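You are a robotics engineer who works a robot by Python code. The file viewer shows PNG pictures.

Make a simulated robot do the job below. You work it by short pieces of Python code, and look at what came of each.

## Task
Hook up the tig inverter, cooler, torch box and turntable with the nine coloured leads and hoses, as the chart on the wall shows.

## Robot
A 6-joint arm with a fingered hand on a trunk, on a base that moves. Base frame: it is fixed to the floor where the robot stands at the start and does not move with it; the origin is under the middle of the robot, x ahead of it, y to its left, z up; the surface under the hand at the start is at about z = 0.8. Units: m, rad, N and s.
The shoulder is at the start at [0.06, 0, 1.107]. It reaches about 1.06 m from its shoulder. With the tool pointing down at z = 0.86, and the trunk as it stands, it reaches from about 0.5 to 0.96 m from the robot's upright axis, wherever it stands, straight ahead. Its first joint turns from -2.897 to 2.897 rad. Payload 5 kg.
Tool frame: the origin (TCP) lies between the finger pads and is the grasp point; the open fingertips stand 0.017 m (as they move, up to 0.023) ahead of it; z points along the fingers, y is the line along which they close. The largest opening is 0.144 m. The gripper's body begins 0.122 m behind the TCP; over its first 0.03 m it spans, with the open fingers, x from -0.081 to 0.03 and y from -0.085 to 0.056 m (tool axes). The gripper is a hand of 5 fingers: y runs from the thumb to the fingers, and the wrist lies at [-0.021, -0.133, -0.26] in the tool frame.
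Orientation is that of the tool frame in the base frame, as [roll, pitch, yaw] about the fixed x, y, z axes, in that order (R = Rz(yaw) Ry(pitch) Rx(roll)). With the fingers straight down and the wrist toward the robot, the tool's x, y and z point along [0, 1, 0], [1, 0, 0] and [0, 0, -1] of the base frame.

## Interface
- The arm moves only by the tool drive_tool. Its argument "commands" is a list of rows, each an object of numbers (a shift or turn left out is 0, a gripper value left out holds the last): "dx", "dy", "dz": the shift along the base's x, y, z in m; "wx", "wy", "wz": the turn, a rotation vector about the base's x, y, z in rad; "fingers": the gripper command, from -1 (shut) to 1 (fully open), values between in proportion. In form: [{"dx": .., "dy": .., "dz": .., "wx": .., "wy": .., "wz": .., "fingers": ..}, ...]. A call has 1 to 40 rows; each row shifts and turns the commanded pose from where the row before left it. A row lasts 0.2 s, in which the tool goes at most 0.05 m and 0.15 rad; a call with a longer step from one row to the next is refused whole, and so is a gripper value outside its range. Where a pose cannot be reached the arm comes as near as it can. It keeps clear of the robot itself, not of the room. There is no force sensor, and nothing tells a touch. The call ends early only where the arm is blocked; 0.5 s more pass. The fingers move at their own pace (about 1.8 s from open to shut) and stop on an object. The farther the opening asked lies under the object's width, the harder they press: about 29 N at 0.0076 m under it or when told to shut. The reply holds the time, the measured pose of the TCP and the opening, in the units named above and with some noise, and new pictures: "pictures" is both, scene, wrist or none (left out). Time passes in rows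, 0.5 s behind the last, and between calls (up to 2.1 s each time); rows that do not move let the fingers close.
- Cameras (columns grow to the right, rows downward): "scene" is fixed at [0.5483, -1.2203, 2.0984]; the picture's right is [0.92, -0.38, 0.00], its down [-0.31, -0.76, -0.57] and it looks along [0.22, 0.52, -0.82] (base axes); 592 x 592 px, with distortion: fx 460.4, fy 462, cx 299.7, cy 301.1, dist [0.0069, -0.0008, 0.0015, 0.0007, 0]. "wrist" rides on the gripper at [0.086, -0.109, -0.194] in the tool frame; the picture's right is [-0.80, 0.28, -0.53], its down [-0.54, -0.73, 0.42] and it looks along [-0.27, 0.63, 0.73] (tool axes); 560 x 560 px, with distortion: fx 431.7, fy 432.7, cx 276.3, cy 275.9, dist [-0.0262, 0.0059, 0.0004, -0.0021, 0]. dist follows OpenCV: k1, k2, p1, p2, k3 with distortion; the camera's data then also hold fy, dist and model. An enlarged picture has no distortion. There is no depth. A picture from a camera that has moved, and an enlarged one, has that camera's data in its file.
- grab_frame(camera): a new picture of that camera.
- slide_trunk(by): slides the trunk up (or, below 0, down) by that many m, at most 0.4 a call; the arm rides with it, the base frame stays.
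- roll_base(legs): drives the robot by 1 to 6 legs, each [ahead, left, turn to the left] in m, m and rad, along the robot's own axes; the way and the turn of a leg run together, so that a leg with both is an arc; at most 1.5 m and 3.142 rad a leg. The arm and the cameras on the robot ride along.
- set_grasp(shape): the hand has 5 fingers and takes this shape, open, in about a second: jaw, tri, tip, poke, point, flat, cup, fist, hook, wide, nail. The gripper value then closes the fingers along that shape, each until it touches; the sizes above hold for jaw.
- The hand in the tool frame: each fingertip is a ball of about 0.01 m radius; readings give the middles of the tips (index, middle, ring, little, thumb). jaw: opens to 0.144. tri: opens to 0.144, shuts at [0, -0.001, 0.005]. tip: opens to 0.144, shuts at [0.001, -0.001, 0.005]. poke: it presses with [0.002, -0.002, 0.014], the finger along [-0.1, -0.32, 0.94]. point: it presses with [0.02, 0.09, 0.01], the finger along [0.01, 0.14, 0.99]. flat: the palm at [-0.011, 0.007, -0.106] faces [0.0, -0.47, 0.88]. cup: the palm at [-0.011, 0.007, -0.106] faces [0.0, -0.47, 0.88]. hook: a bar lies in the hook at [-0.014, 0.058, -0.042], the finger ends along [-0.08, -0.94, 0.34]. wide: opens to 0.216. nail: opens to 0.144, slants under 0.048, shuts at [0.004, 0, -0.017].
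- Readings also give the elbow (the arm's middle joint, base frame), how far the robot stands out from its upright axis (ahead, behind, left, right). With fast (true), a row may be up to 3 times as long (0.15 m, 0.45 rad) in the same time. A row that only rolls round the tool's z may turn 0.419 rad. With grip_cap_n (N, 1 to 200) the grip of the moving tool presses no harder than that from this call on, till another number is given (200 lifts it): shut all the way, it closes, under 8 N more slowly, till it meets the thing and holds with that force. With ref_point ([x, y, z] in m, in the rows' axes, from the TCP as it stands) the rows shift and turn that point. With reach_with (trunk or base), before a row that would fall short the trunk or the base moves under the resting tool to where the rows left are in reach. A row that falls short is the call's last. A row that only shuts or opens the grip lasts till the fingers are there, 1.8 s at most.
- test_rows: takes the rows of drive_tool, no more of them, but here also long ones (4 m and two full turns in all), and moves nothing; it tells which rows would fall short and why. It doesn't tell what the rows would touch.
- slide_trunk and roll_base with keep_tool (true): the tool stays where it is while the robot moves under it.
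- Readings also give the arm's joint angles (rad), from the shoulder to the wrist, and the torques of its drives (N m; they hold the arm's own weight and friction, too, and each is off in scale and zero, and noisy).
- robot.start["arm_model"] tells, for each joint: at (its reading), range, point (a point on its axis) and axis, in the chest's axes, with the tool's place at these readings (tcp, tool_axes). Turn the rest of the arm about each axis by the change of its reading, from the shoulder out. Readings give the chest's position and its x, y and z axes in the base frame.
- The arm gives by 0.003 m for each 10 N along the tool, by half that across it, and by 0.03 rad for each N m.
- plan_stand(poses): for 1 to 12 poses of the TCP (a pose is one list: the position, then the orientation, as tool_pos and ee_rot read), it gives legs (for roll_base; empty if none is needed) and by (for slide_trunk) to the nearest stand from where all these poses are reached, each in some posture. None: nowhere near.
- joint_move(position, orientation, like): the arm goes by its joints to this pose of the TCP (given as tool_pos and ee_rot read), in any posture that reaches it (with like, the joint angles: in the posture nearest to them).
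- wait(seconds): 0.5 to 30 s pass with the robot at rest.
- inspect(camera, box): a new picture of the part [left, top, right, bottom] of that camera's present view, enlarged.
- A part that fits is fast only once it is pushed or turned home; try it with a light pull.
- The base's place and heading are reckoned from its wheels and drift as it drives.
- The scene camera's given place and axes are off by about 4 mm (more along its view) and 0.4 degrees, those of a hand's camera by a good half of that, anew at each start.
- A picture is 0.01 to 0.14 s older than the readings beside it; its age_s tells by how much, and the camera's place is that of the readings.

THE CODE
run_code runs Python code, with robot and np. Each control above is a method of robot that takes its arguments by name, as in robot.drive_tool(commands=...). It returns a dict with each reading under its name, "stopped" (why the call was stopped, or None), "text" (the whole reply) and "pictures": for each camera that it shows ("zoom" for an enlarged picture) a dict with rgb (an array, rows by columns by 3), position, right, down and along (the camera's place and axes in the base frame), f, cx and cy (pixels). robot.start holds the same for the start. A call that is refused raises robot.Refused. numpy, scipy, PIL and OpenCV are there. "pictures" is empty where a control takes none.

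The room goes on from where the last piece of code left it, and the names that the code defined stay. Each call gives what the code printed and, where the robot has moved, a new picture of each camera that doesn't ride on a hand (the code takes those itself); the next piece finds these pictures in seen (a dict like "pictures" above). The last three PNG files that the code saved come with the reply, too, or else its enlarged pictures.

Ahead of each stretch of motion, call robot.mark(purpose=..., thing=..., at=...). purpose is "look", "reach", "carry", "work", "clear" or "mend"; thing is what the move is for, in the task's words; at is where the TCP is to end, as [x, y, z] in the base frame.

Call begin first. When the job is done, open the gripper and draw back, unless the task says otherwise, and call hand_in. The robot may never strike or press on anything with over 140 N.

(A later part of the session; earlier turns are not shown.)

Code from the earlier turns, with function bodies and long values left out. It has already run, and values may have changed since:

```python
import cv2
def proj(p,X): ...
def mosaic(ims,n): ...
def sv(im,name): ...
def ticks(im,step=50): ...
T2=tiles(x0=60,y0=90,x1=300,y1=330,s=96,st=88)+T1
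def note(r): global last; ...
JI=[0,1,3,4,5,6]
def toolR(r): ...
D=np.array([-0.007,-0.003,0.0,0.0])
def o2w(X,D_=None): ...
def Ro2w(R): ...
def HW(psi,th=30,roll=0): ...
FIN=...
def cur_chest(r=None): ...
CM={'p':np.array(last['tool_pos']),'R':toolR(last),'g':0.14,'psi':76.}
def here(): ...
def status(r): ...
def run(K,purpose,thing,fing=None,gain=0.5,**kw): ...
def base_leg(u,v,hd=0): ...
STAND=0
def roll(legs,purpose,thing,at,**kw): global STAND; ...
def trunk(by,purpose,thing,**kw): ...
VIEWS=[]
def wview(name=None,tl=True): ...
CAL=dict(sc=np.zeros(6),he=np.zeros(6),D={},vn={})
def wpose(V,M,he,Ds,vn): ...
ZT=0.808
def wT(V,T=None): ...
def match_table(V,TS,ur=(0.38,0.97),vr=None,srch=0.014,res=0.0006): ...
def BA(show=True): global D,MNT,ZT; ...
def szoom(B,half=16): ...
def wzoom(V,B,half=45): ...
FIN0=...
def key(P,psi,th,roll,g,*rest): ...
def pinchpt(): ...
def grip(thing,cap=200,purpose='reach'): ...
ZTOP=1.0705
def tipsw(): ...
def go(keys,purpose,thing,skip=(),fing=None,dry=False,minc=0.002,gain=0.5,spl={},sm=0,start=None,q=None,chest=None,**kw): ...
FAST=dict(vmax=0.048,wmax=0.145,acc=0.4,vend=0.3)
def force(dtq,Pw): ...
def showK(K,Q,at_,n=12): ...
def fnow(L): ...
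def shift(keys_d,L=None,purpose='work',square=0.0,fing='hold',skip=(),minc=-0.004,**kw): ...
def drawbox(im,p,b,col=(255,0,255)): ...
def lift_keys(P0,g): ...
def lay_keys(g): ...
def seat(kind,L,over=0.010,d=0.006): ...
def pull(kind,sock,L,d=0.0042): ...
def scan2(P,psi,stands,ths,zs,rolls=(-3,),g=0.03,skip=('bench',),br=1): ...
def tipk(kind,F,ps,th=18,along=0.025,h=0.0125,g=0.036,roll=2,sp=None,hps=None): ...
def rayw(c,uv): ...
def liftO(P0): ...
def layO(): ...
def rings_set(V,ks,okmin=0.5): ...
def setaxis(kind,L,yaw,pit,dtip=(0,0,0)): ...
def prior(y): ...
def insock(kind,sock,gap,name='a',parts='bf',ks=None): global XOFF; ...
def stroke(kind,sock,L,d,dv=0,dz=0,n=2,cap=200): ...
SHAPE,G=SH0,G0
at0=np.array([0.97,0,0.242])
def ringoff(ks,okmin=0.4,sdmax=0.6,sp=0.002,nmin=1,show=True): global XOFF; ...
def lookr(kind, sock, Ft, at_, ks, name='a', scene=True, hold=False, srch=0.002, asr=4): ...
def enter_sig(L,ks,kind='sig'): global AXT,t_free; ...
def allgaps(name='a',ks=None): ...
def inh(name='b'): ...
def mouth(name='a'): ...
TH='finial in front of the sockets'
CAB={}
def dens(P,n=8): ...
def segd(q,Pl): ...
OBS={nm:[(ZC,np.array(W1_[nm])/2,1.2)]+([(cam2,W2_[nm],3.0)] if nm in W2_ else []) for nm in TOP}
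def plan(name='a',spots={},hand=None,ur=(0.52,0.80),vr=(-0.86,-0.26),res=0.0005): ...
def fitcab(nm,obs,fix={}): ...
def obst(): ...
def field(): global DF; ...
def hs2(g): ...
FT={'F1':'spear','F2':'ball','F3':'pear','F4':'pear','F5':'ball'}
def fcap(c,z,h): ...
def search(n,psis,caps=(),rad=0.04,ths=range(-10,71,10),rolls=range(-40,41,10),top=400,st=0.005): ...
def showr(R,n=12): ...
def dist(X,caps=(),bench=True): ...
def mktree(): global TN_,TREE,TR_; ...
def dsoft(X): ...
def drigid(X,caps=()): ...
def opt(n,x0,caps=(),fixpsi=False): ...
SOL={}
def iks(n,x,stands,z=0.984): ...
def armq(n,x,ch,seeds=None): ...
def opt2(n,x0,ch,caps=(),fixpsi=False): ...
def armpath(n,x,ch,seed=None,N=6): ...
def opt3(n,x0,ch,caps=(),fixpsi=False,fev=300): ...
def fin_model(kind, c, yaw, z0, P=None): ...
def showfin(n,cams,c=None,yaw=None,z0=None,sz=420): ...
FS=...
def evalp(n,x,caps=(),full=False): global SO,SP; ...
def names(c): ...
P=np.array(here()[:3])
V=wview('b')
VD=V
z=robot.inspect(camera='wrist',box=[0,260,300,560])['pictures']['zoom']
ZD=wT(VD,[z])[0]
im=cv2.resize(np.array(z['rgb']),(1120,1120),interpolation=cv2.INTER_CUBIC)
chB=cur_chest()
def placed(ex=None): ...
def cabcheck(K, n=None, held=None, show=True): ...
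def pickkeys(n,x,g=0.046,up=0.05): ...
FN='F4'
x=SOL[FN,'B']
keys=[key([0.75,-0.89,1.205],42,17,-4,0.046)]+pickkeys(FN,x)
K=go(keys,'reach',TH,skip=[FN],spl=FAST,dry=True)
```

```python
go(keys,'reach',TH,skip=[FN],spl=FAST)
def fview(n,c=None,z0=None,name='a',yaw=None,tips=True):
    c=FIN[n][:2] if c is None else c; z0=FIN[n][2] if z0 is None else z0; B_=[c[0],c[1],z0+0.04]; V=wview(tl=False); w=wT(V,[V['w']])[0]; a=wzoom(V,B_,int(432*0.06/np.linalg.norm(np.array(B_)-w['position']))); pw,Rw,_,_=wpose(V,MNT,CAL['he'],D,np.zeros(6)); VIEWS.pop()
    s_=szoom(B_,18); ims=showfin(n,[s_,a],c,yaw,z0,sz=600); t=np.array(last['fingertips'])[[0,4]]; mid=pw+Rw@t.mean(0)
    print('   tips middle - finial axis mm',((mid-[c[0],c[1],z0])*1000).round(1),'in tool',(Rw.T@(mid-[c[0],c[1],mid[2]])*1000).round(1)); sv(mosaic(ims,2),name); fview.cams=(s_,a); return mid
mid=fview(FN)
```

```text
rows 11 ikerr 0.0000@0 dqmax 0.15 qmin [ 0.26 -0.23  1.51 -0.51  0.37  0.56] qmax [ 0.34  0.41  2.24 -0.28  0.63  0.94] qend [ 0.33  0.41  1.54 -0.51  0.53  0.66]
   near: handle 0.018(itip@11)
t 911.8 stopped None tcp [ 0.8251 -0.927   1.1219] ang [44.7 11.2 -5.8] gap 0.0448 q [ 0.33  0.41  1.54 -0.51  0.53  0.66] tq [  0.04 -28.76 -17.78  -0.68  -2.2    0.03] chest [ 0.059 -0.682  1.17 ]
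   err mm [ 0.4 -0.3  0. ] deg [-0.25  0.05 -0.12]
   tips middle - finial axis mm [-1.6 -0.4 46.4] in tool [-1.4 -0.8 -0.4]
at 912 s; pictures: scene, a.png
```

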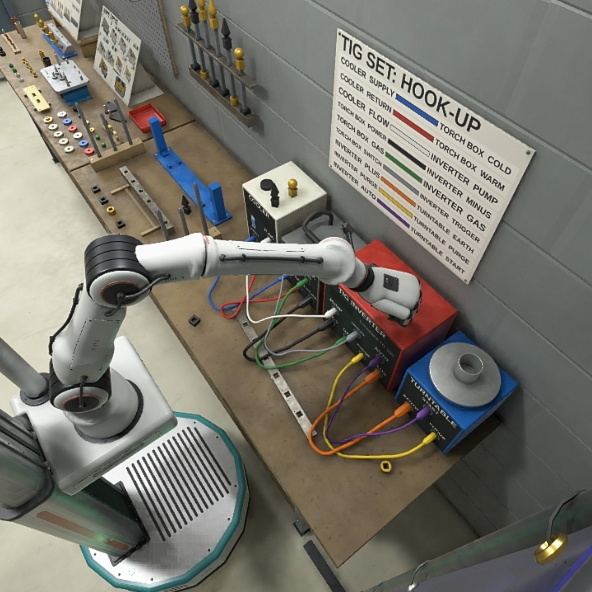

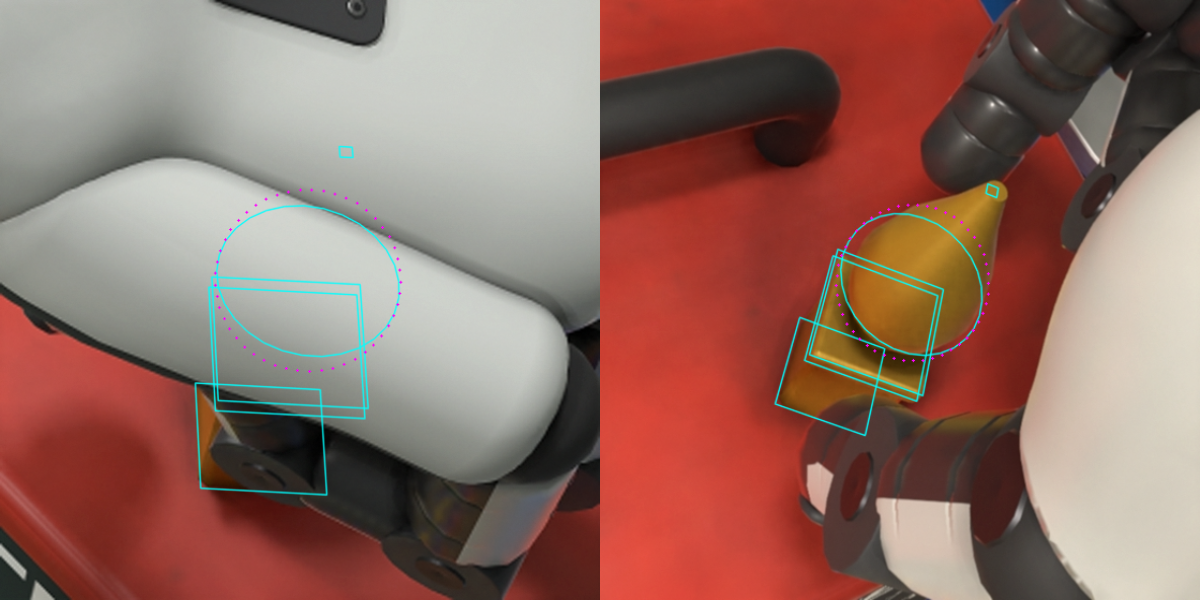

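```python
def fgrip(n):
    grip(TH,cap=9); t=np.array(last['fingertips'])[[0,4]]; hg=pinchpt()[2]-ZTOP; hm=(o2w(last['tool_pos'])+Ro2w(toolR(last))@G)[2]-ZTOP; print('   hg cmd %.4f meas %.4f'%(hg,hm),'tips mid',t.mean(0).round(4)); return (hg+hm)/2
def placekeys(x,hg,g,end=0.006,top=0.13):
    d=np.r_[x[6:8],1.]; d/=np.linalg.norm(d); P_=np.array([x[0],x[1],ZT+hg])
    return [key(P_+top*d,*x[2:5],g,0.04),key(P_+0.05*d,*x[2:5],g,0.022),key(P_+end*d,*x[2:5],g,0.012)]
hg=fgrip(FN); mid=fview(FN); g=CM['g']; P=pinchpt()
keys=[key(P+[-0.003,0.001,0.03],*x[2:5],g,0.02),key([0.73,-0.87,1.15],*x[2:5],g)]+placekeys(x,hg,g)
K=go(keys,'carry',TH,skip=[FN],fing='hold',spl=dict(acc=0.3,vend=0.1),dry=True); showK(K,go.Q,at0,n=20); cabcheck(K,FN,hg)
```

```text
t 913.5 stopped None tcp [ 0.8249 -0.927   1.1215] ang [44.7 11.2 -5.7] gap 0.0195 q [ 0.33  0.41  1.54 -0.51  0.53  0.66] tq [  0.18 -29.18 -18.56  -0.63  -2.11  -0.02] chest [ 0.06  -0.682  1.17 ]
   tips [0.0003, 0.0179, 0.0062] [-0.0002, -0.0238, 0.0042]
   hg cmd 0.0472 meas 0.0468 tips mid [ 0.     -0.003   0.0052]
   tips middle - finial axis mm [-3.3  0.8 45.6] in tool [-1.7 -2.8 -0.6]
rows 19 ikerr 0.0000@11 dqmax 0.26 qmin [-0.1   0.05  1.53 -2.25  0.41  0.62] qmax [ 0.33  0.5   2.36 -0.49  0.6   2.8 ] qend [-0.1   0.5   2.26 -2.25  0.6   2.8 ]
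   near: handle 0.027(itip@0)
      [ 0.825 -0.927  1.122] [45. 11. -6.] pin [ 0.71  0.7  -0.05] [ 0.33  0.41  1.54 -0.52  0.53  0.67]
      [ 0.823 -0.926  1.136] [45. 11. -6.] pin [ 0.71  0.7  -0.05] [ 0.33  0.4   1.53 -0.5   0.56  0.63]
      [ 0.814 -0.921  1.152] [45. 11. -6.] pin [ 0.71  0.7  -0.04] [ 0.33  0.36  1.55 -0.49  0.58  0.62]
      [ 0.787 -0.906  1.153] [45. 11. -6.] pin [ 0.71  0.7  -0.04] [ 0.32  0.27  1.66 -0.52  0.56  0.67]
      [ 0.753 -0.884  1.151] [45. 11. -6.] pin [ 0.71  0.7  -0.04] [ 0.3   0.17  1.8  -0.57  0.53  0.74]
      [ 0.725 -0.859  1.137] [45. 11. -6.] pin [ 0.71  0.7  -0.04] [ 0.26  0.09  1.93 -0.66  0.49  0.88]
      [ 0.708 -0.835  1.112] [45. 11. -6.] pin [ 0.71  0.7  -0.04] [ 0.22  0.06  2.03 -0.79  0.45  1.07]
      [ 0.695 -0.811  1.085] [45. 11. -6.] pin [ 0.71  0.7  -0.04] [ 0.17  0.05  2.12 -0.97  0.42  1.3 ]
      [ 0.681 -0.787  1.057] [45. 11. -6.] pin [ 0.71  0.7  -0.04] [ 0.12  0.05  2.2  -1.17  0.41  1.56]
      [ 0.668 -0.764  1.029] [45. 11. -6.] pin [ 0.71  0.7  -0.04] [ 0.06  0.06  2.26 -1.38  0.42  1.82]
      [ 0.655 -0.74   1.002] [45. 11. -6.] pin [ 0.71  0.7  -0.04] [-0.    0.09  2.32 -1.57  0.45  2.06]
      [ 0.648 -0.725  0.978] [45. 11. -6.] pin [ 0.71  0.7  -0.04] [-0.04  0.13  2.35 -1.72  0.47  2.24]
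      [ 0.648 -0.717  0.958] [45. 11. -6.] pin [ 0.71  0.7  -0.04] [-0.07  0.18  2.36 -1.83  0.49  2.37]
      [ 0.652 -0.713  0.937] [45. 11. -6.] pin [ 0.71  0.7  -0.04] [-0.08  0.25  2.35 -1.94  0.51  2.48]
      [ 0.657 -0.711  0.917] [45. 11. -6.] pin [ 0.71  0.7  -0.04] [-0.08  0.31  2.33 -2.04  0.53  2.58]
      [ 0.661 -0.709  0.9  ] [45. 11. -6.] pin [ 0.71  0.7  -0.04] [-0.09  0.37  2.31 -2.11  0.55  2.66]
      [ 0.664 -0.707  0.888] [45. 11. -6.] pin [ 0.71  0.7  -0.04] [-0.09  0.4   2.3  -2.15  0.56  2.7 ]
      [ 0.667 -0.706  0.877] [45. 11. -6.] pin [ 0.71  0.7  -0.04] [-0.09  0.44  2.29 -2.19  0.57  2.74]
      [ 0.669 -0.704  0.866] [45. 11. -6.] pin [ 0.71  0.7  -0.04] [-0.09  0.47  2.27 -2.22  0.59  2.77]
      [ 0.672 -0.703  0.857] [45. 11. -6.] pin [ 0.71  0.7  -0.04] [-0.1   0.5   2.26 -2.25  0.6   2.8 ]
      [ 0.672 -0.703  0.857] [45. 11. -6.] pin [ 0.71  0.7  -0.04] [-0.1   0.5   2.26 -2.25  0.6   2.8 ]
   cables: soft 9.0 (tPP white@19), rigid 27.0 (itip @0), fin 16.1 (0 black@15)
at 914 s; pictures: scene, a.png
```

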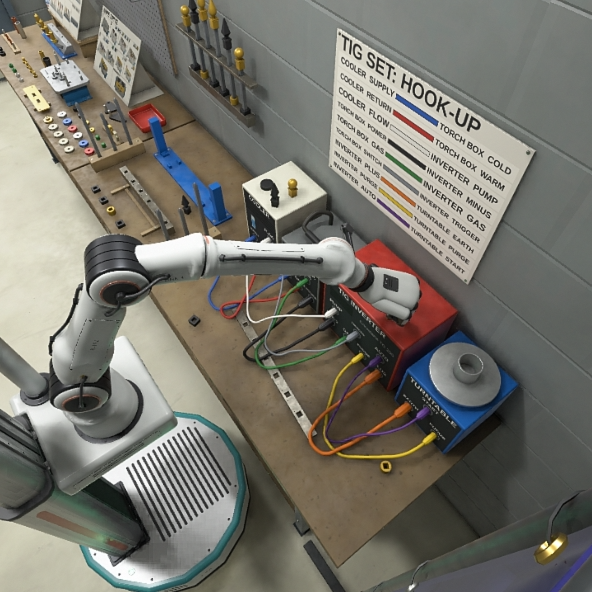

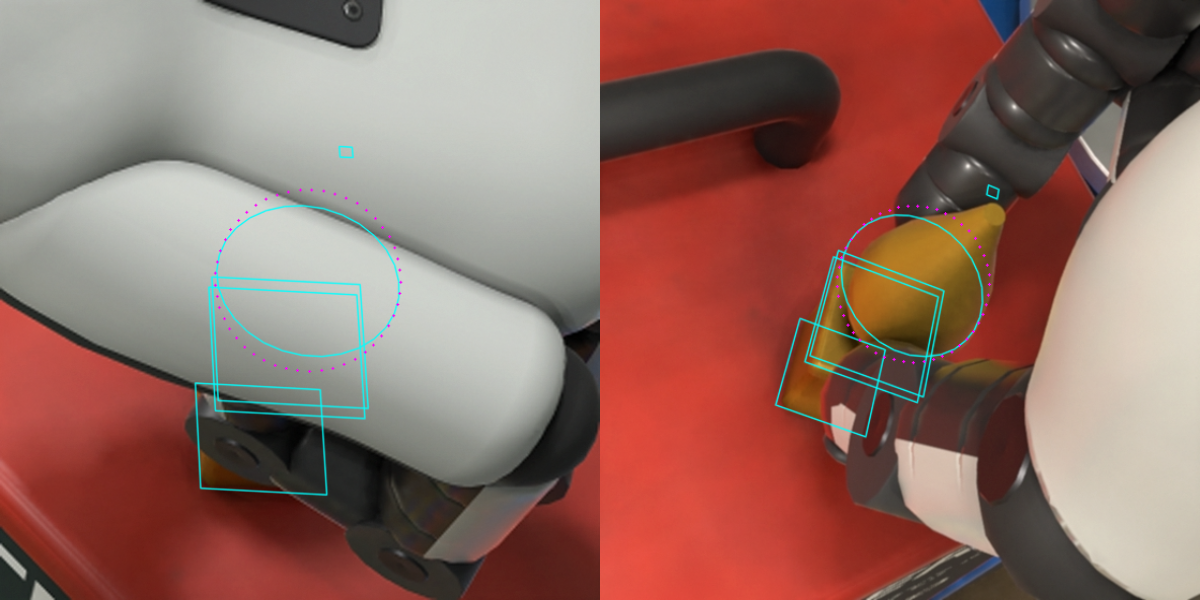

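```python
go(keys,'carry',TH,skip=[FN],fing='hold',spl=dict(acc=0.3,vend=0.1)); t_free=np.array(last['joint torques'])[JI]
P=o2w(last['tool_pos'])+Ro2w(toolR(last))@(G+[-0.001,-0.002,0]); mid=fview(FN,P[:2],P[2]-hg); print(P-[x[0],x[1],ZT+hg])
V=wview('b',tl=False); VIEWS.pop()
```

```text
rows 19 ikerr 0.0000@11 dqmax 0.26 qmin [-0.1   0.05  1.53 -2.25  0.41  0.62] qmax [ 0.33  0.5   2.36 -0.49  0.6   2.8 ] qend [-0.1   0.5   2.26 -2.25  0.6   2.8 ]
   near: handle 0.027(itip@0)
t 918.5 stopped None tcp [ 0.6718 -0.7029  0.8593] ang [45.  11.5 -5.5] gap 0.0194 q [-0.09  0.5   2.27 -2.25  0.58  2.8 ] tq [  0.05 -22.59 -10.06  -0.65   1.81   0.06] chest [ 0.061 -0.681  1.17 ]
   err mm [0.1 0.3 2.4] deg [0.15 0.05 0.17]
   tips middle - finial axis mm [-0.4  0.7 45.9] in tool [ 0.3 -0.8 -0. ]
[-0.0034  0.0003  0.0078]
at 918 s; pictures: scene, a.png, b.png
```

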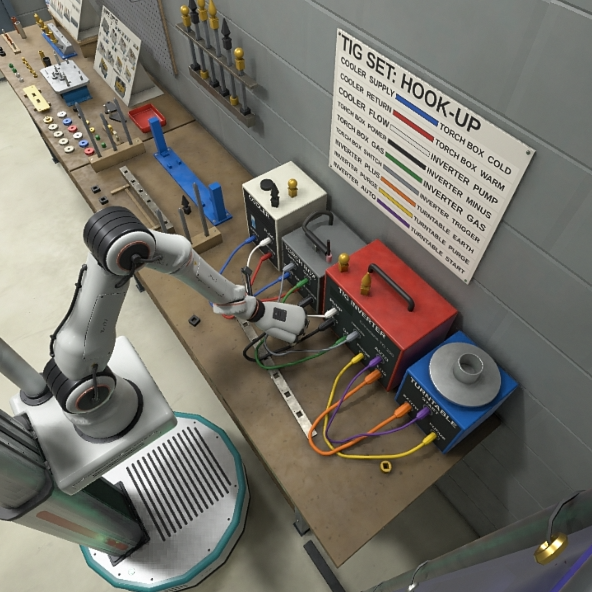

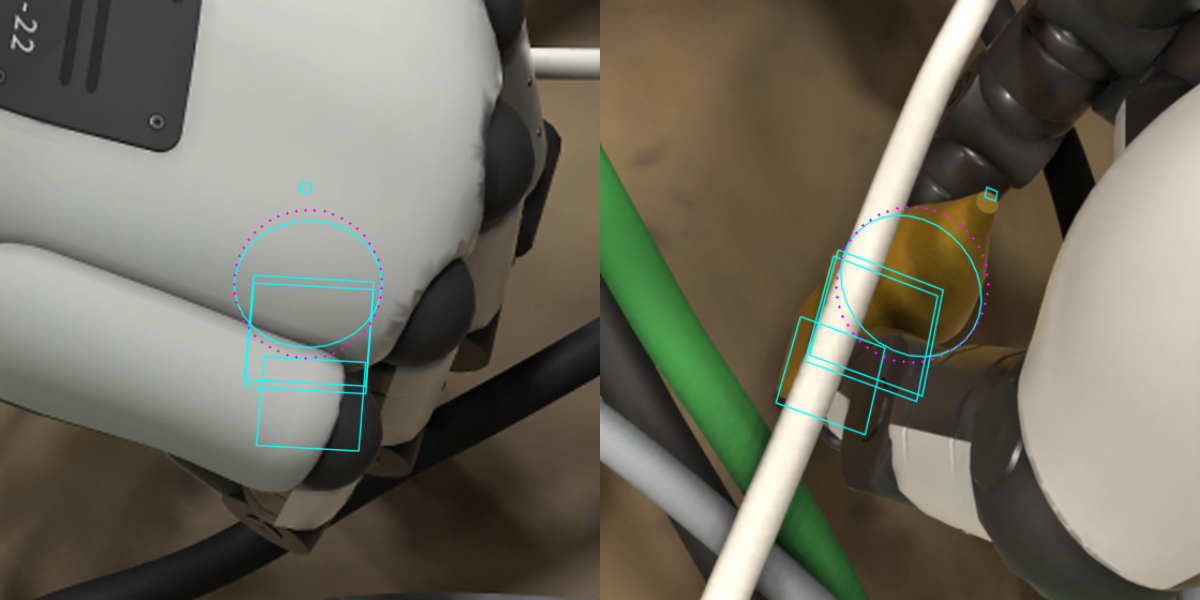

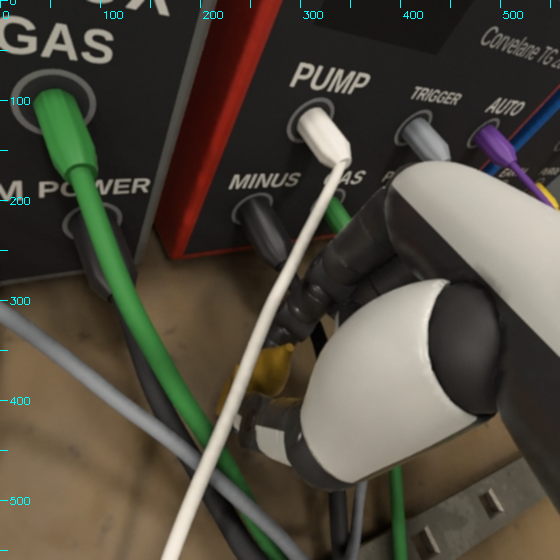

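```python
def setdown(n,x,hg,extra=0.0008,sp=0.004):
    h=(o2w(last['tool_pos'])+Ro2w(toolR(last))@G)[2]-ZT-hg; k=np.array(here()); d=np.r_[x[6:8],1.]; k[:3]-=d*(h+extra)*[0.7,0.7,1]
    go([list(k)+[sp]],'carry',TH,skip=[n],fing='hold',gain=0,spl=dict(acc=0.25,vend=0.05)); P=o2w(last['tool_pos'])+Ro2w(toolR(last))@G
    print('   height mm %.1f'%((P[2]-ZT-hg)*1000),'force',force(np.array(last['joint torques'])[JI]-t_free,P)[:2]); return P
P=setdown(FN,x,hg); mid=fview(FN,(P+Ro2w(toolR(last))@[-0.001,-0.002,0])[:2],ZT)
```

```text
rows 3 ikerr 0.0000@1 dqmax 0.01 qmin [-0.1   0.5   2.26 -2.28  0.6   2.81] qmax [-0.09  0.53  2.27 -2.25  0.61  2.83] qend [-0.1   0.53  2.26 -2.28  0.61  2.83]
   near: 
t 919.5 stopped None tcp [ 0.6726 -0.703   0.8504] ang [45.  11.6 -5.5] gap 0.0195 q [-0.09  0.52  2.26 -2.28  0.6   2.83] tq [ -0.58 -20.42  -8.54  -0.63   1.34  -0.03] chest [ 0.06  -0.681  1.17 ]
   err mm [-0.7 -0.7  1.3] deg [ 0.12 -0.01  0.14]
   height mm -0.7 force (array([ 0.5, -0.5,  3.2]), array([1.3, 0.6, 1.6]))
   tips middle - finial axis mm [ 0.5  1.  45.4] in tool [ 1.  -0.3  0.2]
at 920 s; pictures: scene, a.png
```

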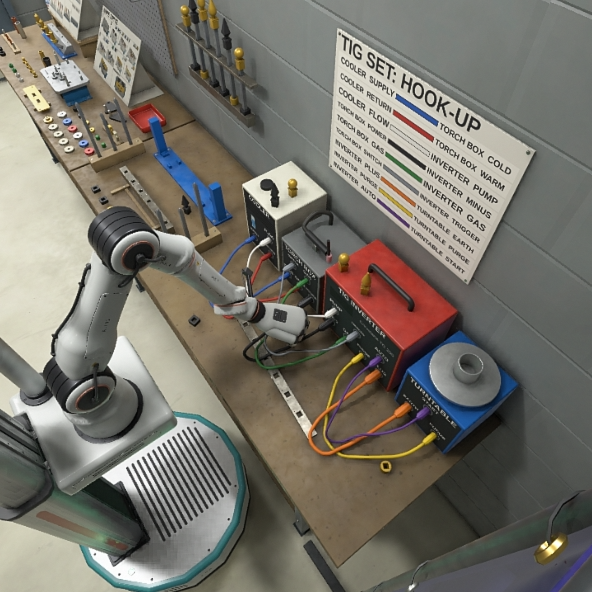

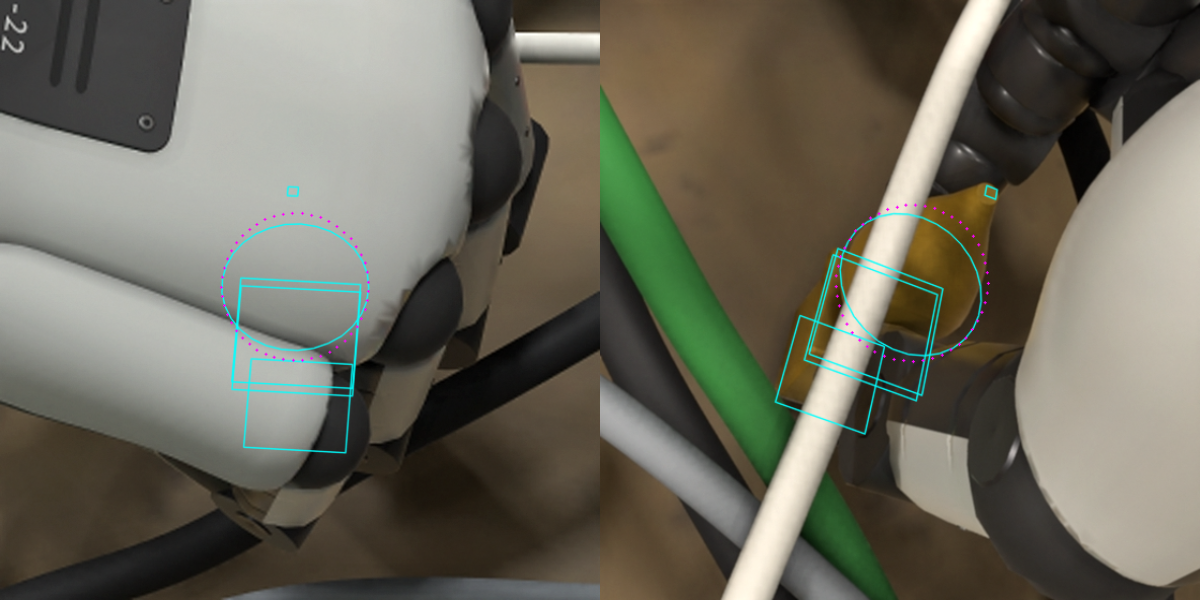

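```python
def frelease(n,g):
    k=np.array(here()); k[:3]=o2w(last['tool_pos']); k[2]=max(k[2],here()[2]+0.0008); k1=k.copy(); k1[6]=g; run(np.array([here(),k1,k1,k1]),'clear',TH,gain=0.3); tipsw()
def backkeys(x,g,top=0.12):
    d=np.r_[x[6:8],1.]; d/=np.linalg.norm(d); k=np.array(here()); return [list(k[:3]+0.045*d)+list(k[3:6])+[g,0.018],list(k[:3]+top*d)+list(k[3:6])+[g,0.035]]
_pk=pickkeys
def pickkeys(n,x,g=0.046,up=0.05):
    Rw=HW(*x[2:5]); return [list(np.array(k[:3])+Rw@[0.0007,0.002,0])+k[3:] for k in _pk(n,x,g,up)]
frelease(FN,0.034); c=(P+Ro2w(toolR(last))@[-0.001,-0.002,0])[:2]; FIN[FN][:3]=[float(c[0]),float(c[1]),ZT]; mid=fview(FN)
xo=x; OTH=('F5',); SOL['F1','B']=opt3('F1',SOL['F1','B'],chB,fixpsi=True,fev=150); x1=SOL['F1','B']
kb=backkeys(xo,0.034)
keys=kb+[key([0.68,-0.60,1.12],80,-8,-4,0.04),key([0.755,-0.44,1.20],118,-29,-2,0.042)]+pickkeys('F1',x1,g=0.042,up=0.06)
K=go(keys,'reach',TH,skip=[FN,'F1'],spl=FAST,dry=True); showK(K,go.Q,at0,n=25); cabcheck(K[4:],'F1'); cabcheck(K[:6],FN)
```

```text
t 920.6 stopped None tcp [ 0.6723 -0.7015  0.8488] ang [45.  11.5 -5.5] gap 0.0327 q [-0.09  0.52  2.26 -2.28  0.6   2.83] tq [ -0.16 -22.67  -9.97  -0.64   1.67   0.  ] chest [ 0.061 -0.681  1.17 ]
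   err mm [-0.3  1.5 -1.6] deg [0.08 0.03 0.08]
   tips world [array([ 0.6927, -0.7199,  0.8458]), array([ 0.6514, -0.6796,  0.8417])] [0.0003, 0.0271, 0.0058] [-0.0001, -0.0308, 0.0042]
   tips middle - finial axis mm [ 0.   1.1 43.9] in tool [ 0.8 -0.8  0.1]
F1 cost 0.37 spot [ 0.7153 -0.366 ] off 25 psi 128 th -35 ro -1 hg 52.2 dir [-0.    0.01  1.  ] | soft 11.5 (iDIP+-blue@0) rigid 15.7 (iDIP+@0) fin end 34.1 path 28.9 own 14.8 pick 22.4
      dW 0.619 (array([-0.52,  0.45,  1.48, -0.95,  0.63,  0.05]), array([-0.68,  0.75,  1.82, -2.05,  0.6 ,  1.42]), 'q5min', np.float64(0.58))
rows 21 ikerr 0.0000@0 dqmax 0.44 qmin [-0.55  0.03  1.44 -2.28  0.48 -0.02] qmax [-0.07  0.52  2.35 -0.91  0.83  2.83] qend [-0.52  0.47  1.49 -0.98  0.6   0.1 ]
   near: F5 0.021(itip@21)
      [ 0.673 -0.703  0.85 ] [45. 11. -6.] pin [ 0.71  0.7  -0.04] [-0.09  0.52  2.26 -2.28  0.6   2.83]
      [ 0.669 -0.705  0.865] [45. 11. -6.] pin [ 0.71  0.7  -0.04] [-0.09  0.47  2.28 -2.24  0.59  2.79]
      [ 0.664 -0.707  0.883] [45. 11. -6.] pin [ 0.71  0.7  -0.04] [-0.09  0.42  2.3  -2.18  0.57  2.73]
      [ 0.66  -0.709  0.903] [45. 11. -6.] pin [ 0.71  0.7  -0.04] [-0.08  0.35  2.32 -2.11  0.54  2.65]
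      [ 0.652 -0.713  0.935] [45. 11. -6.] pin [ 0.71  0.7  -0.04] [-0.07  0.25  2.35 -1.96  0.51  2.5 ]
      [ 0.648 -0.709  0.97 ] [47. 10. -5.] pin [ 0.68  0.73 -0.07] [-0.08  0.15  2.35 -1.73  0.48  2.23]
      [ 0.653 -0.686  1.007] [54.  6. -5.] pin [ 0.59  0.8  -0.13] [-0.12  0.08  2.3  -1.42  0.49  1.8 ]
      [ 0.661 -0.661  1.041] [62.  2. -5.] pin [ 0.48  0.85 -0.2 ] [-0.16  0.05  2.22 -1.19  0.54  1.41]
      [ 0.669 -0.636  1.074] [69. -2. -4.] pin [ 0.36  0.89 -0.27] [-0.21  0.03  2.14 -1.05  0.61  1.11]
      [ 0.679 -0.609  1.103] [77. -6. -4.] pin [ 0.24  0.91 -0.34] [-0.27  0.04  2.05 -0.97  0.68  0.87]
      [ 0.69  -0.581  1.127] [ 84. -10.  -4.] pin [ 0.12  0.9  -0.41] [-0.32  0.06  1.96 -0.93  0.74  0.68]
      [ 0.703 -0.551  1.148] [ 92. -14.  -3.] pin [ 0.    0.88 -0.47] [-0.37  0.09  1.87 -0.92  0.78  0.53]
      [ 0.717 -0.52   1.164] [ 99. -18.  -3.] pin [-0.1   0.84 -0.54] [-0.42  0.14  1.79 -0.92  0.81  0.39]
      [ 0.731 -0.488  1.18 ] [106. -23.  -3.] pin [-0.2   0.78 -0.59] [-0.47  0.18  1.7  -0.92  0.83  0.26]
      [ 0.746 -0.457  1.195] [114. -27.  -2.] pin [-0.28  0.7  -0.65] [-0.51  0.23  1.62 -0.91  0.83  0.13]
      [ 0.765 -0.43   1.199] [120. -30.  -2.] pin [-0.34  0.64 -0.69] [-0.53  0.29  1.55 -0.91  0.81  0.05]
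      [ 0.789 -0.406  1.191] [125. -33.  -2.] pin [-0.37  0.58 -0.73] [-0.55  0.36  1.48 -0.91  0.76 -0.01]
      [ 0.806 -0.394  1.178] [127. -34.  -2.] pin [-0.39  0.54 -0.75] [-0.55  0.41  1.44 -0.92  0.72 -0.02]
      [ 0.812 -0.395  1.161] [128. -35.  -1.] pin [-0.39  0.53 -0.75] [-0.54  0.43  1.45 -0.93  0.68  0.01]
      [ 0.816 -0.399  1.144] [128. -35.  -1.] pin [-0.39  0.53 -0.75] [-0.53  0.45  1.47 -0.95  0.64  0.05]
      [ 0.818 -0.401  1.134] [128. -35.  -1.] pin [-0.39  0.53 -0.75] [-0.53  0.46  1.49 -0.97  0.62  0.08]
      [ 0.819 -0.403  1.127] [128. -35.  -1.] pin [-0.39  0.53 -0.75] [-0.52  0.47  1.49 -0.98  0.6   0.1 ]
      [ 0.819 -0.403  1.127] [128. -35.  -1.] pin [-0.39  0.53 -0.75] [-0.52  0.47  1.49 -0.98  0.6   0.1 ]
   cables: soft 31.0 (itip white@0), rigid 21.2 (itip @17)
   cables: soft 6.7 (itip+ black@0), rigid 31.7 (iDIP @0)
at 921 s; pictures: scene, a.png
```

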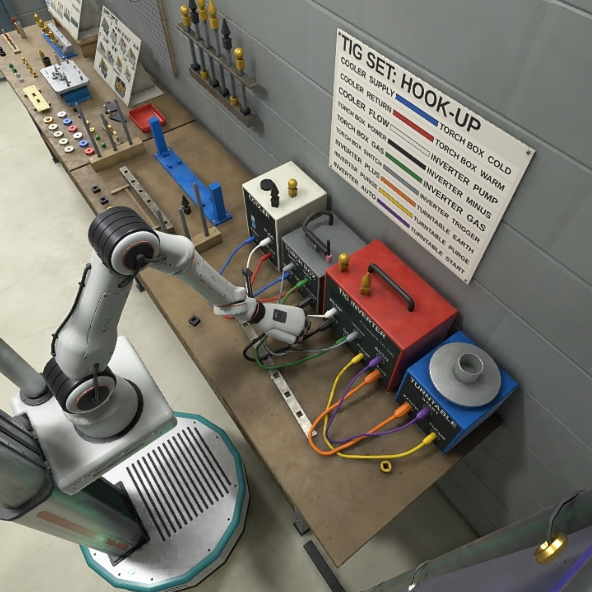

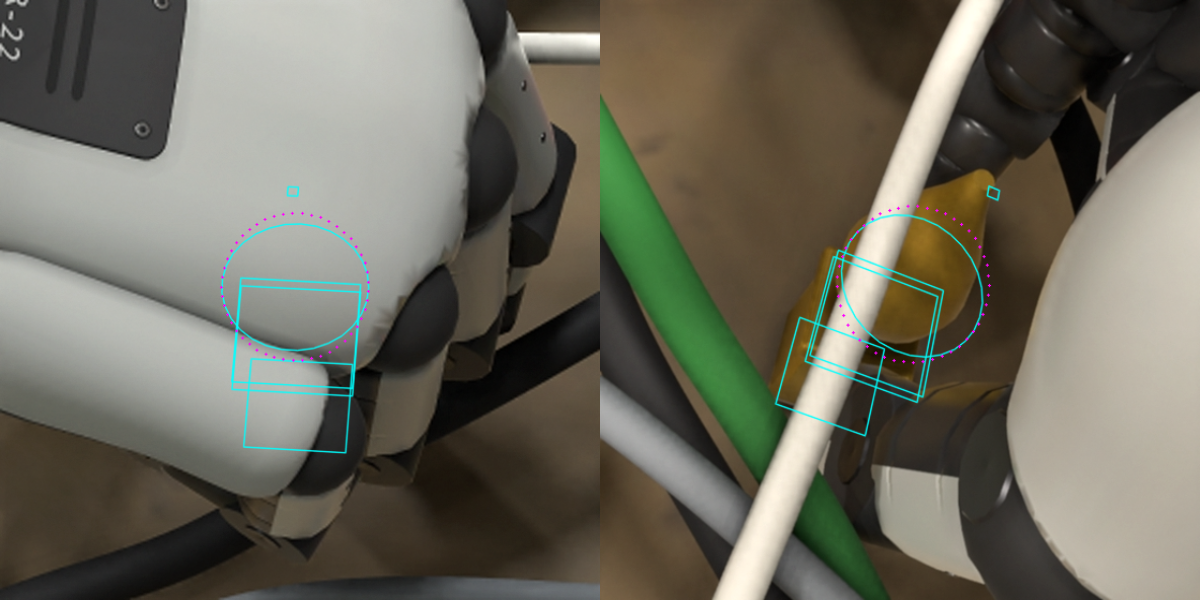

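```python
import time
K=go(keys,'reach',TH,skip=['F4','F1'],spl=FAST,dry=True); print(len(K)); print(np.abs(np.diff(go.Q,axis=0)).max(1).round(2)); cabcheck(K,'F4')
print(FAST)
```

```text
rows 21 ikerr 0.0000@0 dqmax 0.44 qmin [-0.55  0.03  1.44 -2.28  0.48 -0.02] qmax [-0.07  0.52  2.35 -0.91  0.83  2.83] qend [-0.52  0.47  1.49 -0.98  0.6   0.1 ]
   near: F5 0.021(itip@21)
22
[0.05 0.06 0.08 0.15 0.27 0.44 0.38 0.3  0.23 0.19 0.16 0.14 0.13 0.12 0.09 0.08 0.05 0.04 0.05 0.03 0.02]
   cables: soft 6.7 (itip+ black@0), rigid 3.7 (ttip @21)
{'vmax': 0.048, 'wmax': 0.145, 'acc': 0.4, 'vend': 0.3}
at 921 s; pictures: none, as the robot has not moved
```

```python
go(keys,'reach',TH,skip=['F4','F1'],spl=FAST); FN='F1'; x=SOL['F1','B']; fview('F1')
print(last['joint angles'] if 'joint angles' in last else last.keys())
```

```text
rows 21 ikerr 0.0000@0 dqmax 0.44 qmin [-0.55  0.03  1.44 -2.28  0.48 -0.02] qmax [-0.07  0.52  2.35 -0.91  0.83  2.83] qend [-0.52  0.47  1.49 -0.98  0.6   0.1 ]
   near: F5 0.021(itip@21)
t 925.3 stopped None tcp [ 0.8183 -0.4027  1.1274] ang [127.9 -34.4  -1.3] gap 0.0435 q [-0.52  0.46  1.49 -0.96  0.6   0.09] tq [ -0.05 -29.7  -17.98  -1.04  -1.45   0.13] chest [ 0.061 -0.68   1.17 ]
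   err mm [-0.9  0.2  0.8] deg [ 0.05  0.29 -0.1 ]
   tips middle - finial axis mm [ 0.   1.2 53. ] in tool [ 0.8  0.8 -0.5]
[-0.517, 0.461, 0.0, 1.494, -0.963, 0.604, 0.086]
at 925 s; pictures: scene, a.png
```

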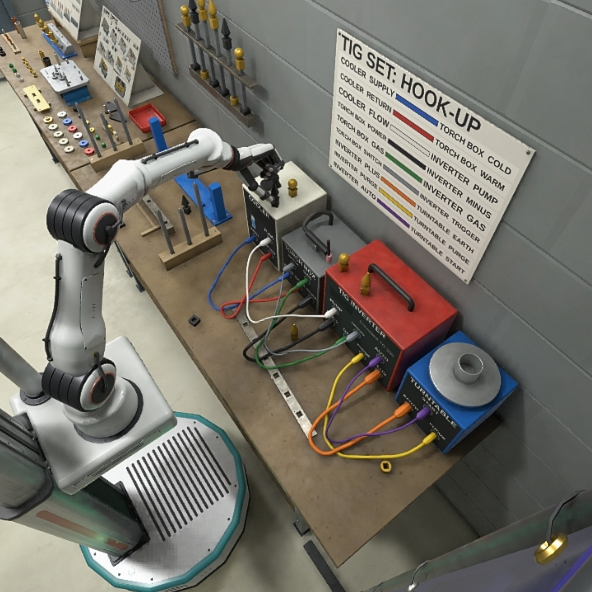

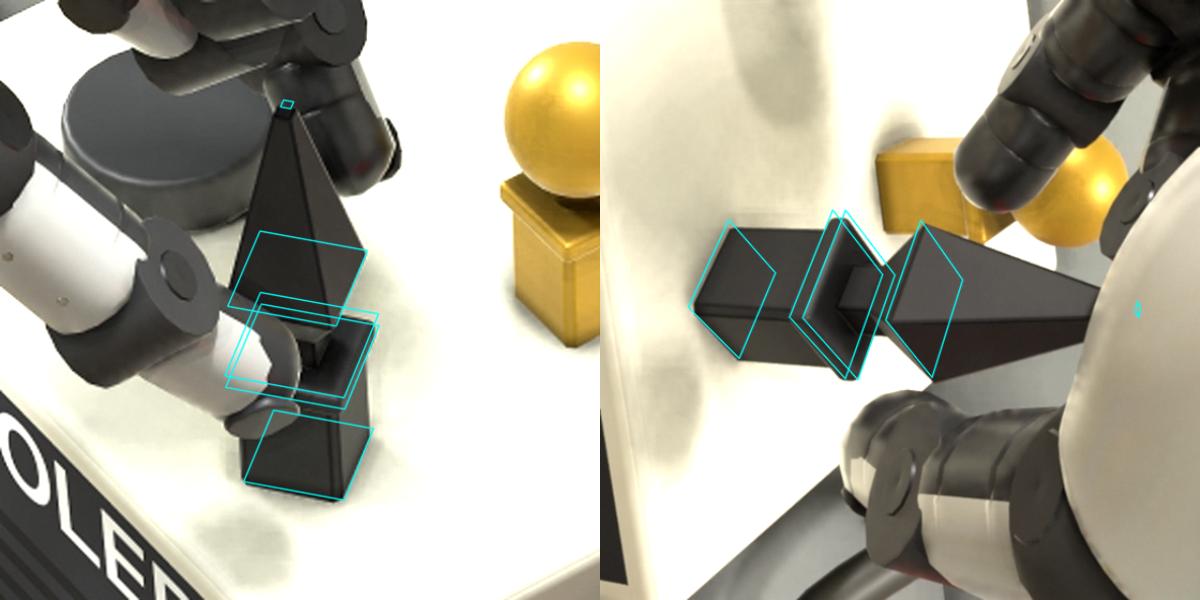

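```python
hg=fgrip('F1'); fview('F1')
g=CM['g']; P=pinchpt(); print(P,g,hg)
keys=[key(P+[-0.003,0.001,0.025],*x[2:5],g,0.02), key([0.765,-0.385,1.152],*x[2:5],g,0.035), key([0.722,-0.368,1.09],*x[2:5],g,0.045)]+placekeys(x,hg,g)
K=go(keys,'carry',TH,skip=['F1'],fing='hold',spl=dict(acc=0.3,vend=0.1),dry=True); cabcheck(K,'F1',hg)
for k in K: print((k[:3]+HW(*k[3:6])@G).round(3))
```

```text
t 927.9 stopped None tcp [ 0.8192 -0.4026  1.1265] ang [127.9 -34.4  -1.4] gap 0.0194 q [-0.52  0.46  1.49 -0.96  0.6   0.08] tq [ -0.05 -29.82 -17.86  -1.06  -1.5    0.09] chest [ 0.061 -0.68   1.17 ]
   tips [0.0013, 0.0167, 0.0041] [-0.0001, -0.0184, 0.003]
   hg cmd 0.0522 meas 0.0517 tips mid [ 0.0006 -0.0008  0.0036]
   tips middle - finial axis mm [-0.   1.3 53.2] in tool [ 0.8  0.8 -0.5]
[ 0.8199 -0.4041  1.1227] 0.0194 0.05198160826024423
rows 16 ikerr 0.0000@6 dqmax 0.18 qmin [-0.69  0.33  1.48 -2.05  0.57  0.05] qmax [-0.52  0.73  1.85 -0.95  0.67  1.41] qend [-0.68  0.73  1.83 -2.05  0.6   1.41]
   near: P_c_supply 0.021(iDIP@16), cooler 0.022(mPIP@7), P_c_flow 0.027(lPIP@16), F5 0.028(itip@0)
   cables: soft 16.9 (iDIP+ blue@16), rigid 21.2 (iDIP+ @16), fin 25.3 (0 white@3)
[ 0.82  -0.404  1.123]
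[ 0.818 -0.403  1.137]
[ 0.803 -0.398  1.149]
[ 0.773 -0.388  1.148]
[ 0.746 -0.377  1.124]
[ 0.727 -0.37   1.088]
[ 0.719 -0.367  1.05 ]
[ 0.717 -0.366  1.012]
[ 0.715 -0.365  0.984]
[ 0.715 -0.365  0.962]
[ 0.715 -0.365  0.941]
[ 0.715 -0.365  0.92 ]
[ 0.715 -0.366  0.902]
[ 0.715 -0.366  0.891]
[ 0.715 -0.366  0.879]
[ 0.715 -0.366  0.867]
[ 0.715 -0.366  0.858]
at 928 s; pictures: scene, a.png
```

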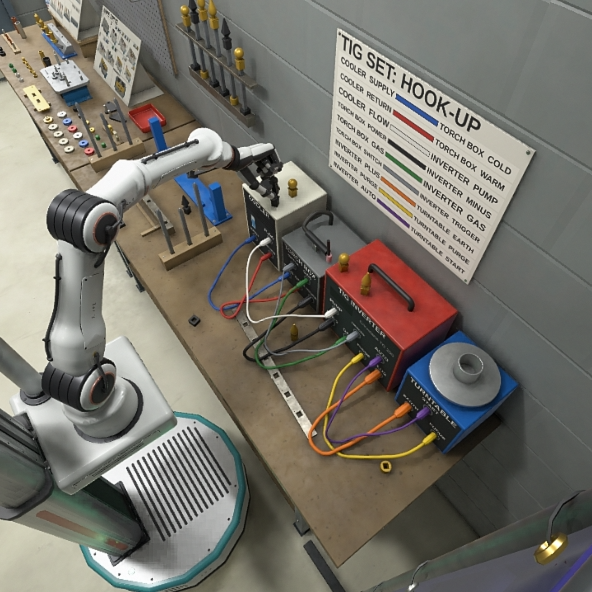

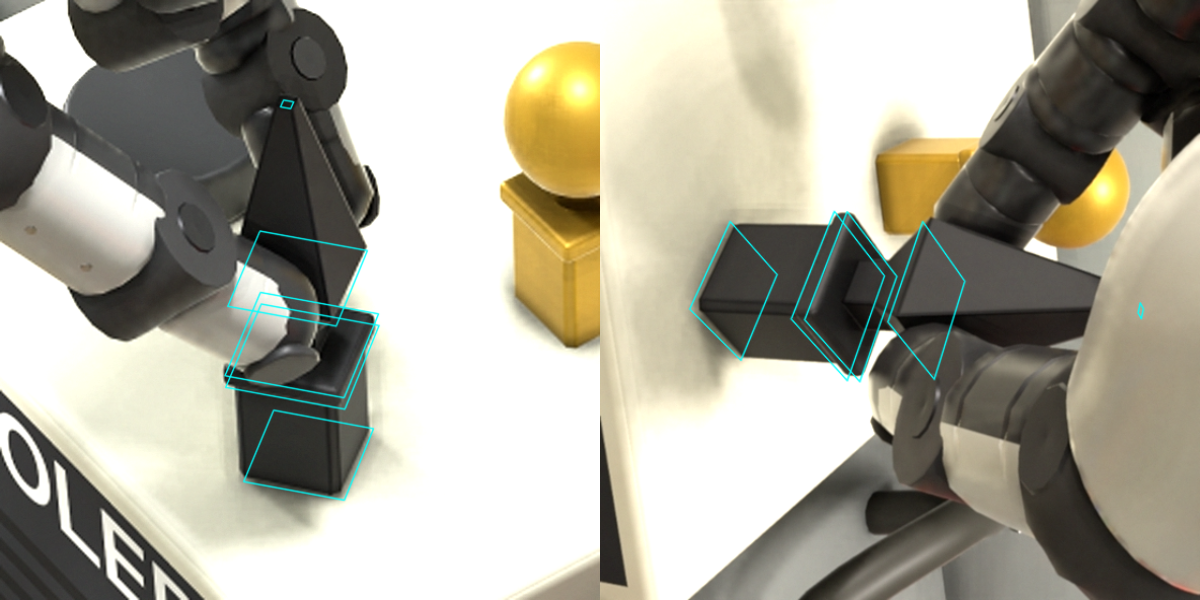

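```python
go(keys,'carry',TH,skip=['F1'],fing='hold',spl=dict(acc=0.3,vend=0.1)); t_free=np.array(last['joint torques'])[JI]
fview('F1',c=x[:2],z0=ZT+0.006)
```

```text
rows 16 ikerr 0.0000@6 dqmax 0.18 qmin [-0.69  0.33  1.48 -2.05  0.57  0.05] qmax [-0.52  0.73  1.85 -0.95  0.67  1.41] qend [-0.68  0.73  1.83 -2.05  0.6   1.41]
   near: P_c_supply 0.021(iDIP@16), cooler 0.022(mPIP@7), P_c_flow 0.027(lPIP@16), F5 0.028(itip@0)
t 931.5 stopped None tcp [ 0.7134 -0.3655  0.8623] ang [128.  -34.9  -1.4] gap 0.0195 q [-0.68  0.73  1.83 -2.05  0.6   1.41] tq [ -0.45 -29.91 -12.68  -1.03   1.54   0.18] chest [ 0.061 -0.679  1.17 ]
   err mm [-0.7 -0.9  0.2] deg [-0.27 -0.13 -0.01]
   tips middle - finial axis mm [-1.1 -0.8 52.7] in tool [ 0.  -1.4 -0.1]
at 931 s; pictures: scene, a.png
```

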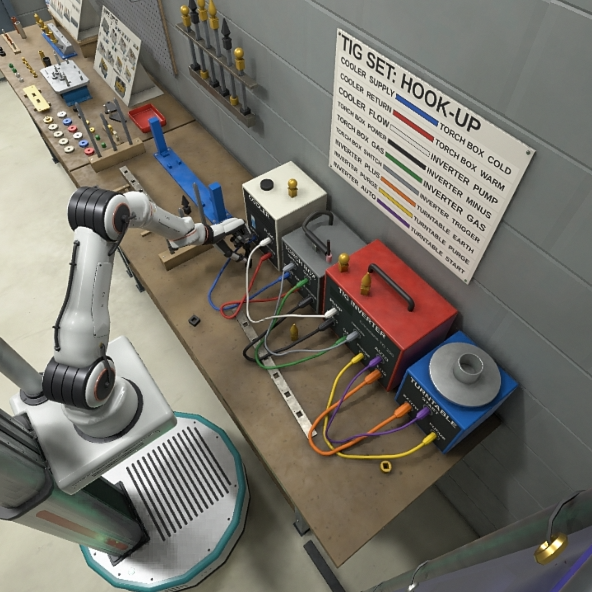

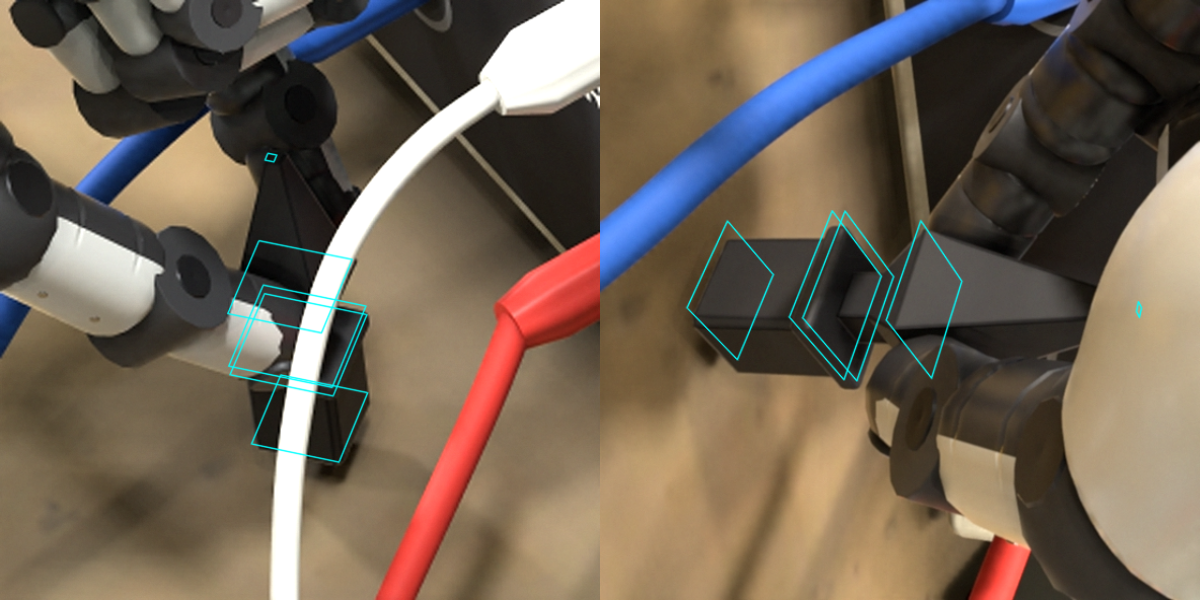

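```python
P=setdown('F1',x,hg); print(P)
```

```text
rows 2 ikerr 0.0000@1 dqmax 0.01 qmin [-0.68  0.73  1.83 -2.07  0.6   1.41] qmax [-0.68  0.75  1.83 -2.05  0.61  1.43] qend [-0.68  0.75  1.83 -2.07  0.61  1.43]
   near: P_c_supply 0.019(mPIP@2), cooler 0.024(mPIP@2), P_c_flow 0.026(lPIP@2)
t 932.1 stopped None tcp [ 0.7144 -0.3645  0.8566] ang [128.2 -35.   -1.6] gap 0.0195 q [-0.68  0.74  1.83 -2.08  0.61  1.44] tq [ -0.22 -29.57 -12.1   -0.92   1.43   0.14] chest [ 0.06 -0.68  1.17]
   err mm [0.7 0.6 1.3] deg [-0.1  -0.21  0.15]
   height mm 0.5 force (array([0.6, 0.4, 0.5]), array([1.3, 0.5, 1.2]))
[ 0.7156 -0.3659  0.8523]
at 932 s; pictures: scene
```

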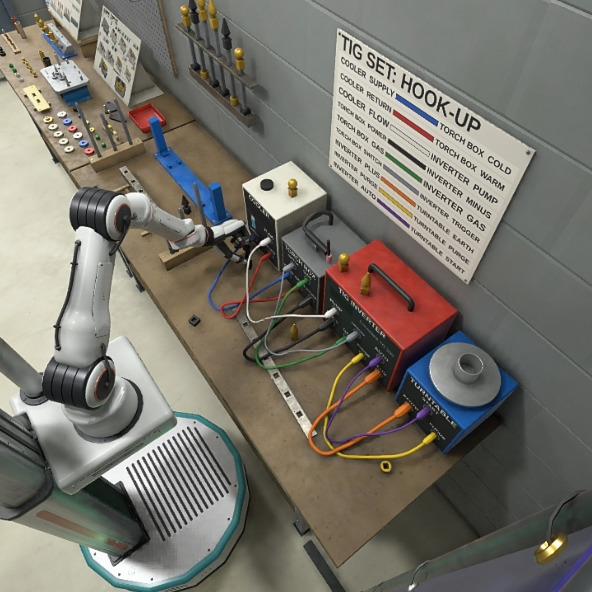

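```python
fview('F1',c=P[:2],z0=ZT)
V=wview(tl=False); a=wzoom(V,[P[0],P[1],ZT+0.008],45); VIEWS.pop(); sv(a['rgb'] if 'rgb' in a else a,'b')
```

```text
tips middle - finial axis mm [-1.4 -0.6 52.9] in tool [ 0.3 -1.5 -0.2]
at 932 s; pictures: a.png, b.png
```

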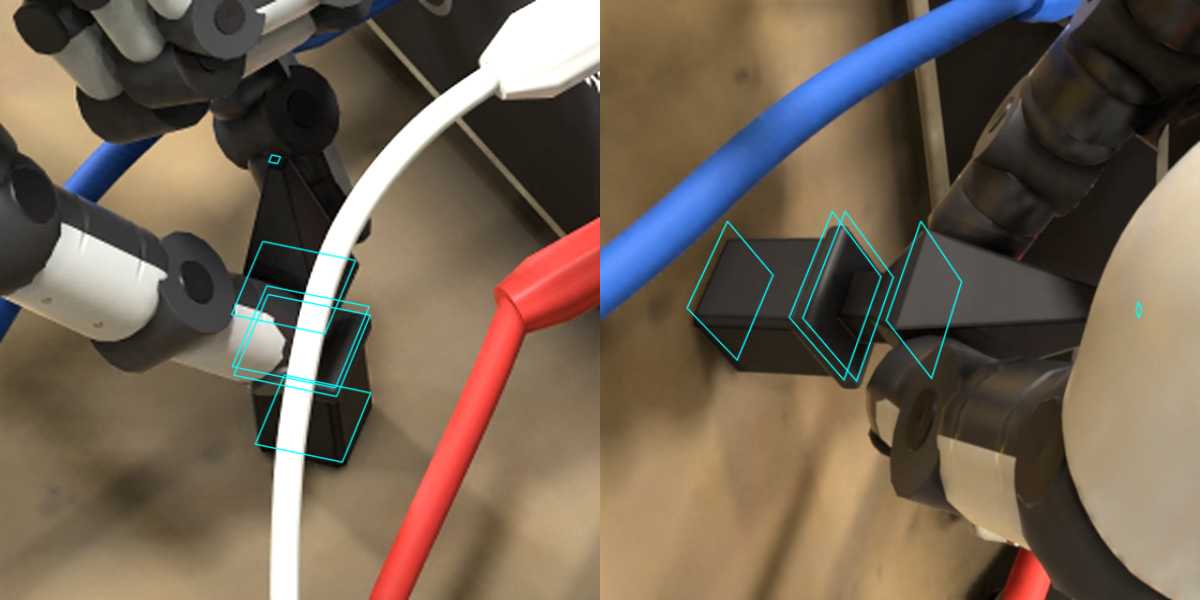

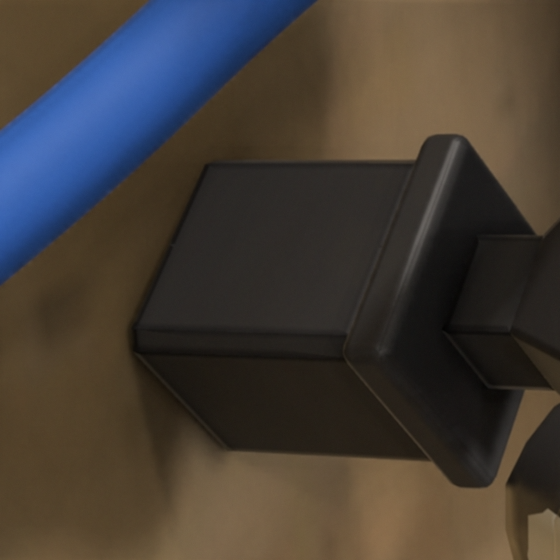

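```python
frelease('F1',0.031); FIN['F1'][:3]=[P[0]+0.001,P[1]-0.001,ZT]; fview('F1')
```

```text
t 933.2 stopped None tcp [ 0.7147 -0.3648  0.8571] ang [128.2 -35.   -1.6] gap 0.0301 q [-0.68  0.74  1.83 -2.07  0.61  1.43] tq [ -0.22 -29.79 -12.88  -0.85   1.44   0.1 ] chest [ 0.06 -0.68  1.17]
   err mm [ 0.2 -0.3  0.5] deg [-0.1  -0.21  0.15]
   tips world [array([ 0.7365, -0.3518,  0.8533]), array([ 0.6964, -0.3827,  0.8536])] [-0.0001, 0.0251, 0.0055] [-0.0007, -0.0255, 0.0039]
   tips middle - finial axis mm [-0.2 -0.1 53.4] in tool [ 0.  -0.3 -0. ]
at 933 s; pictures: scene, a.png
```

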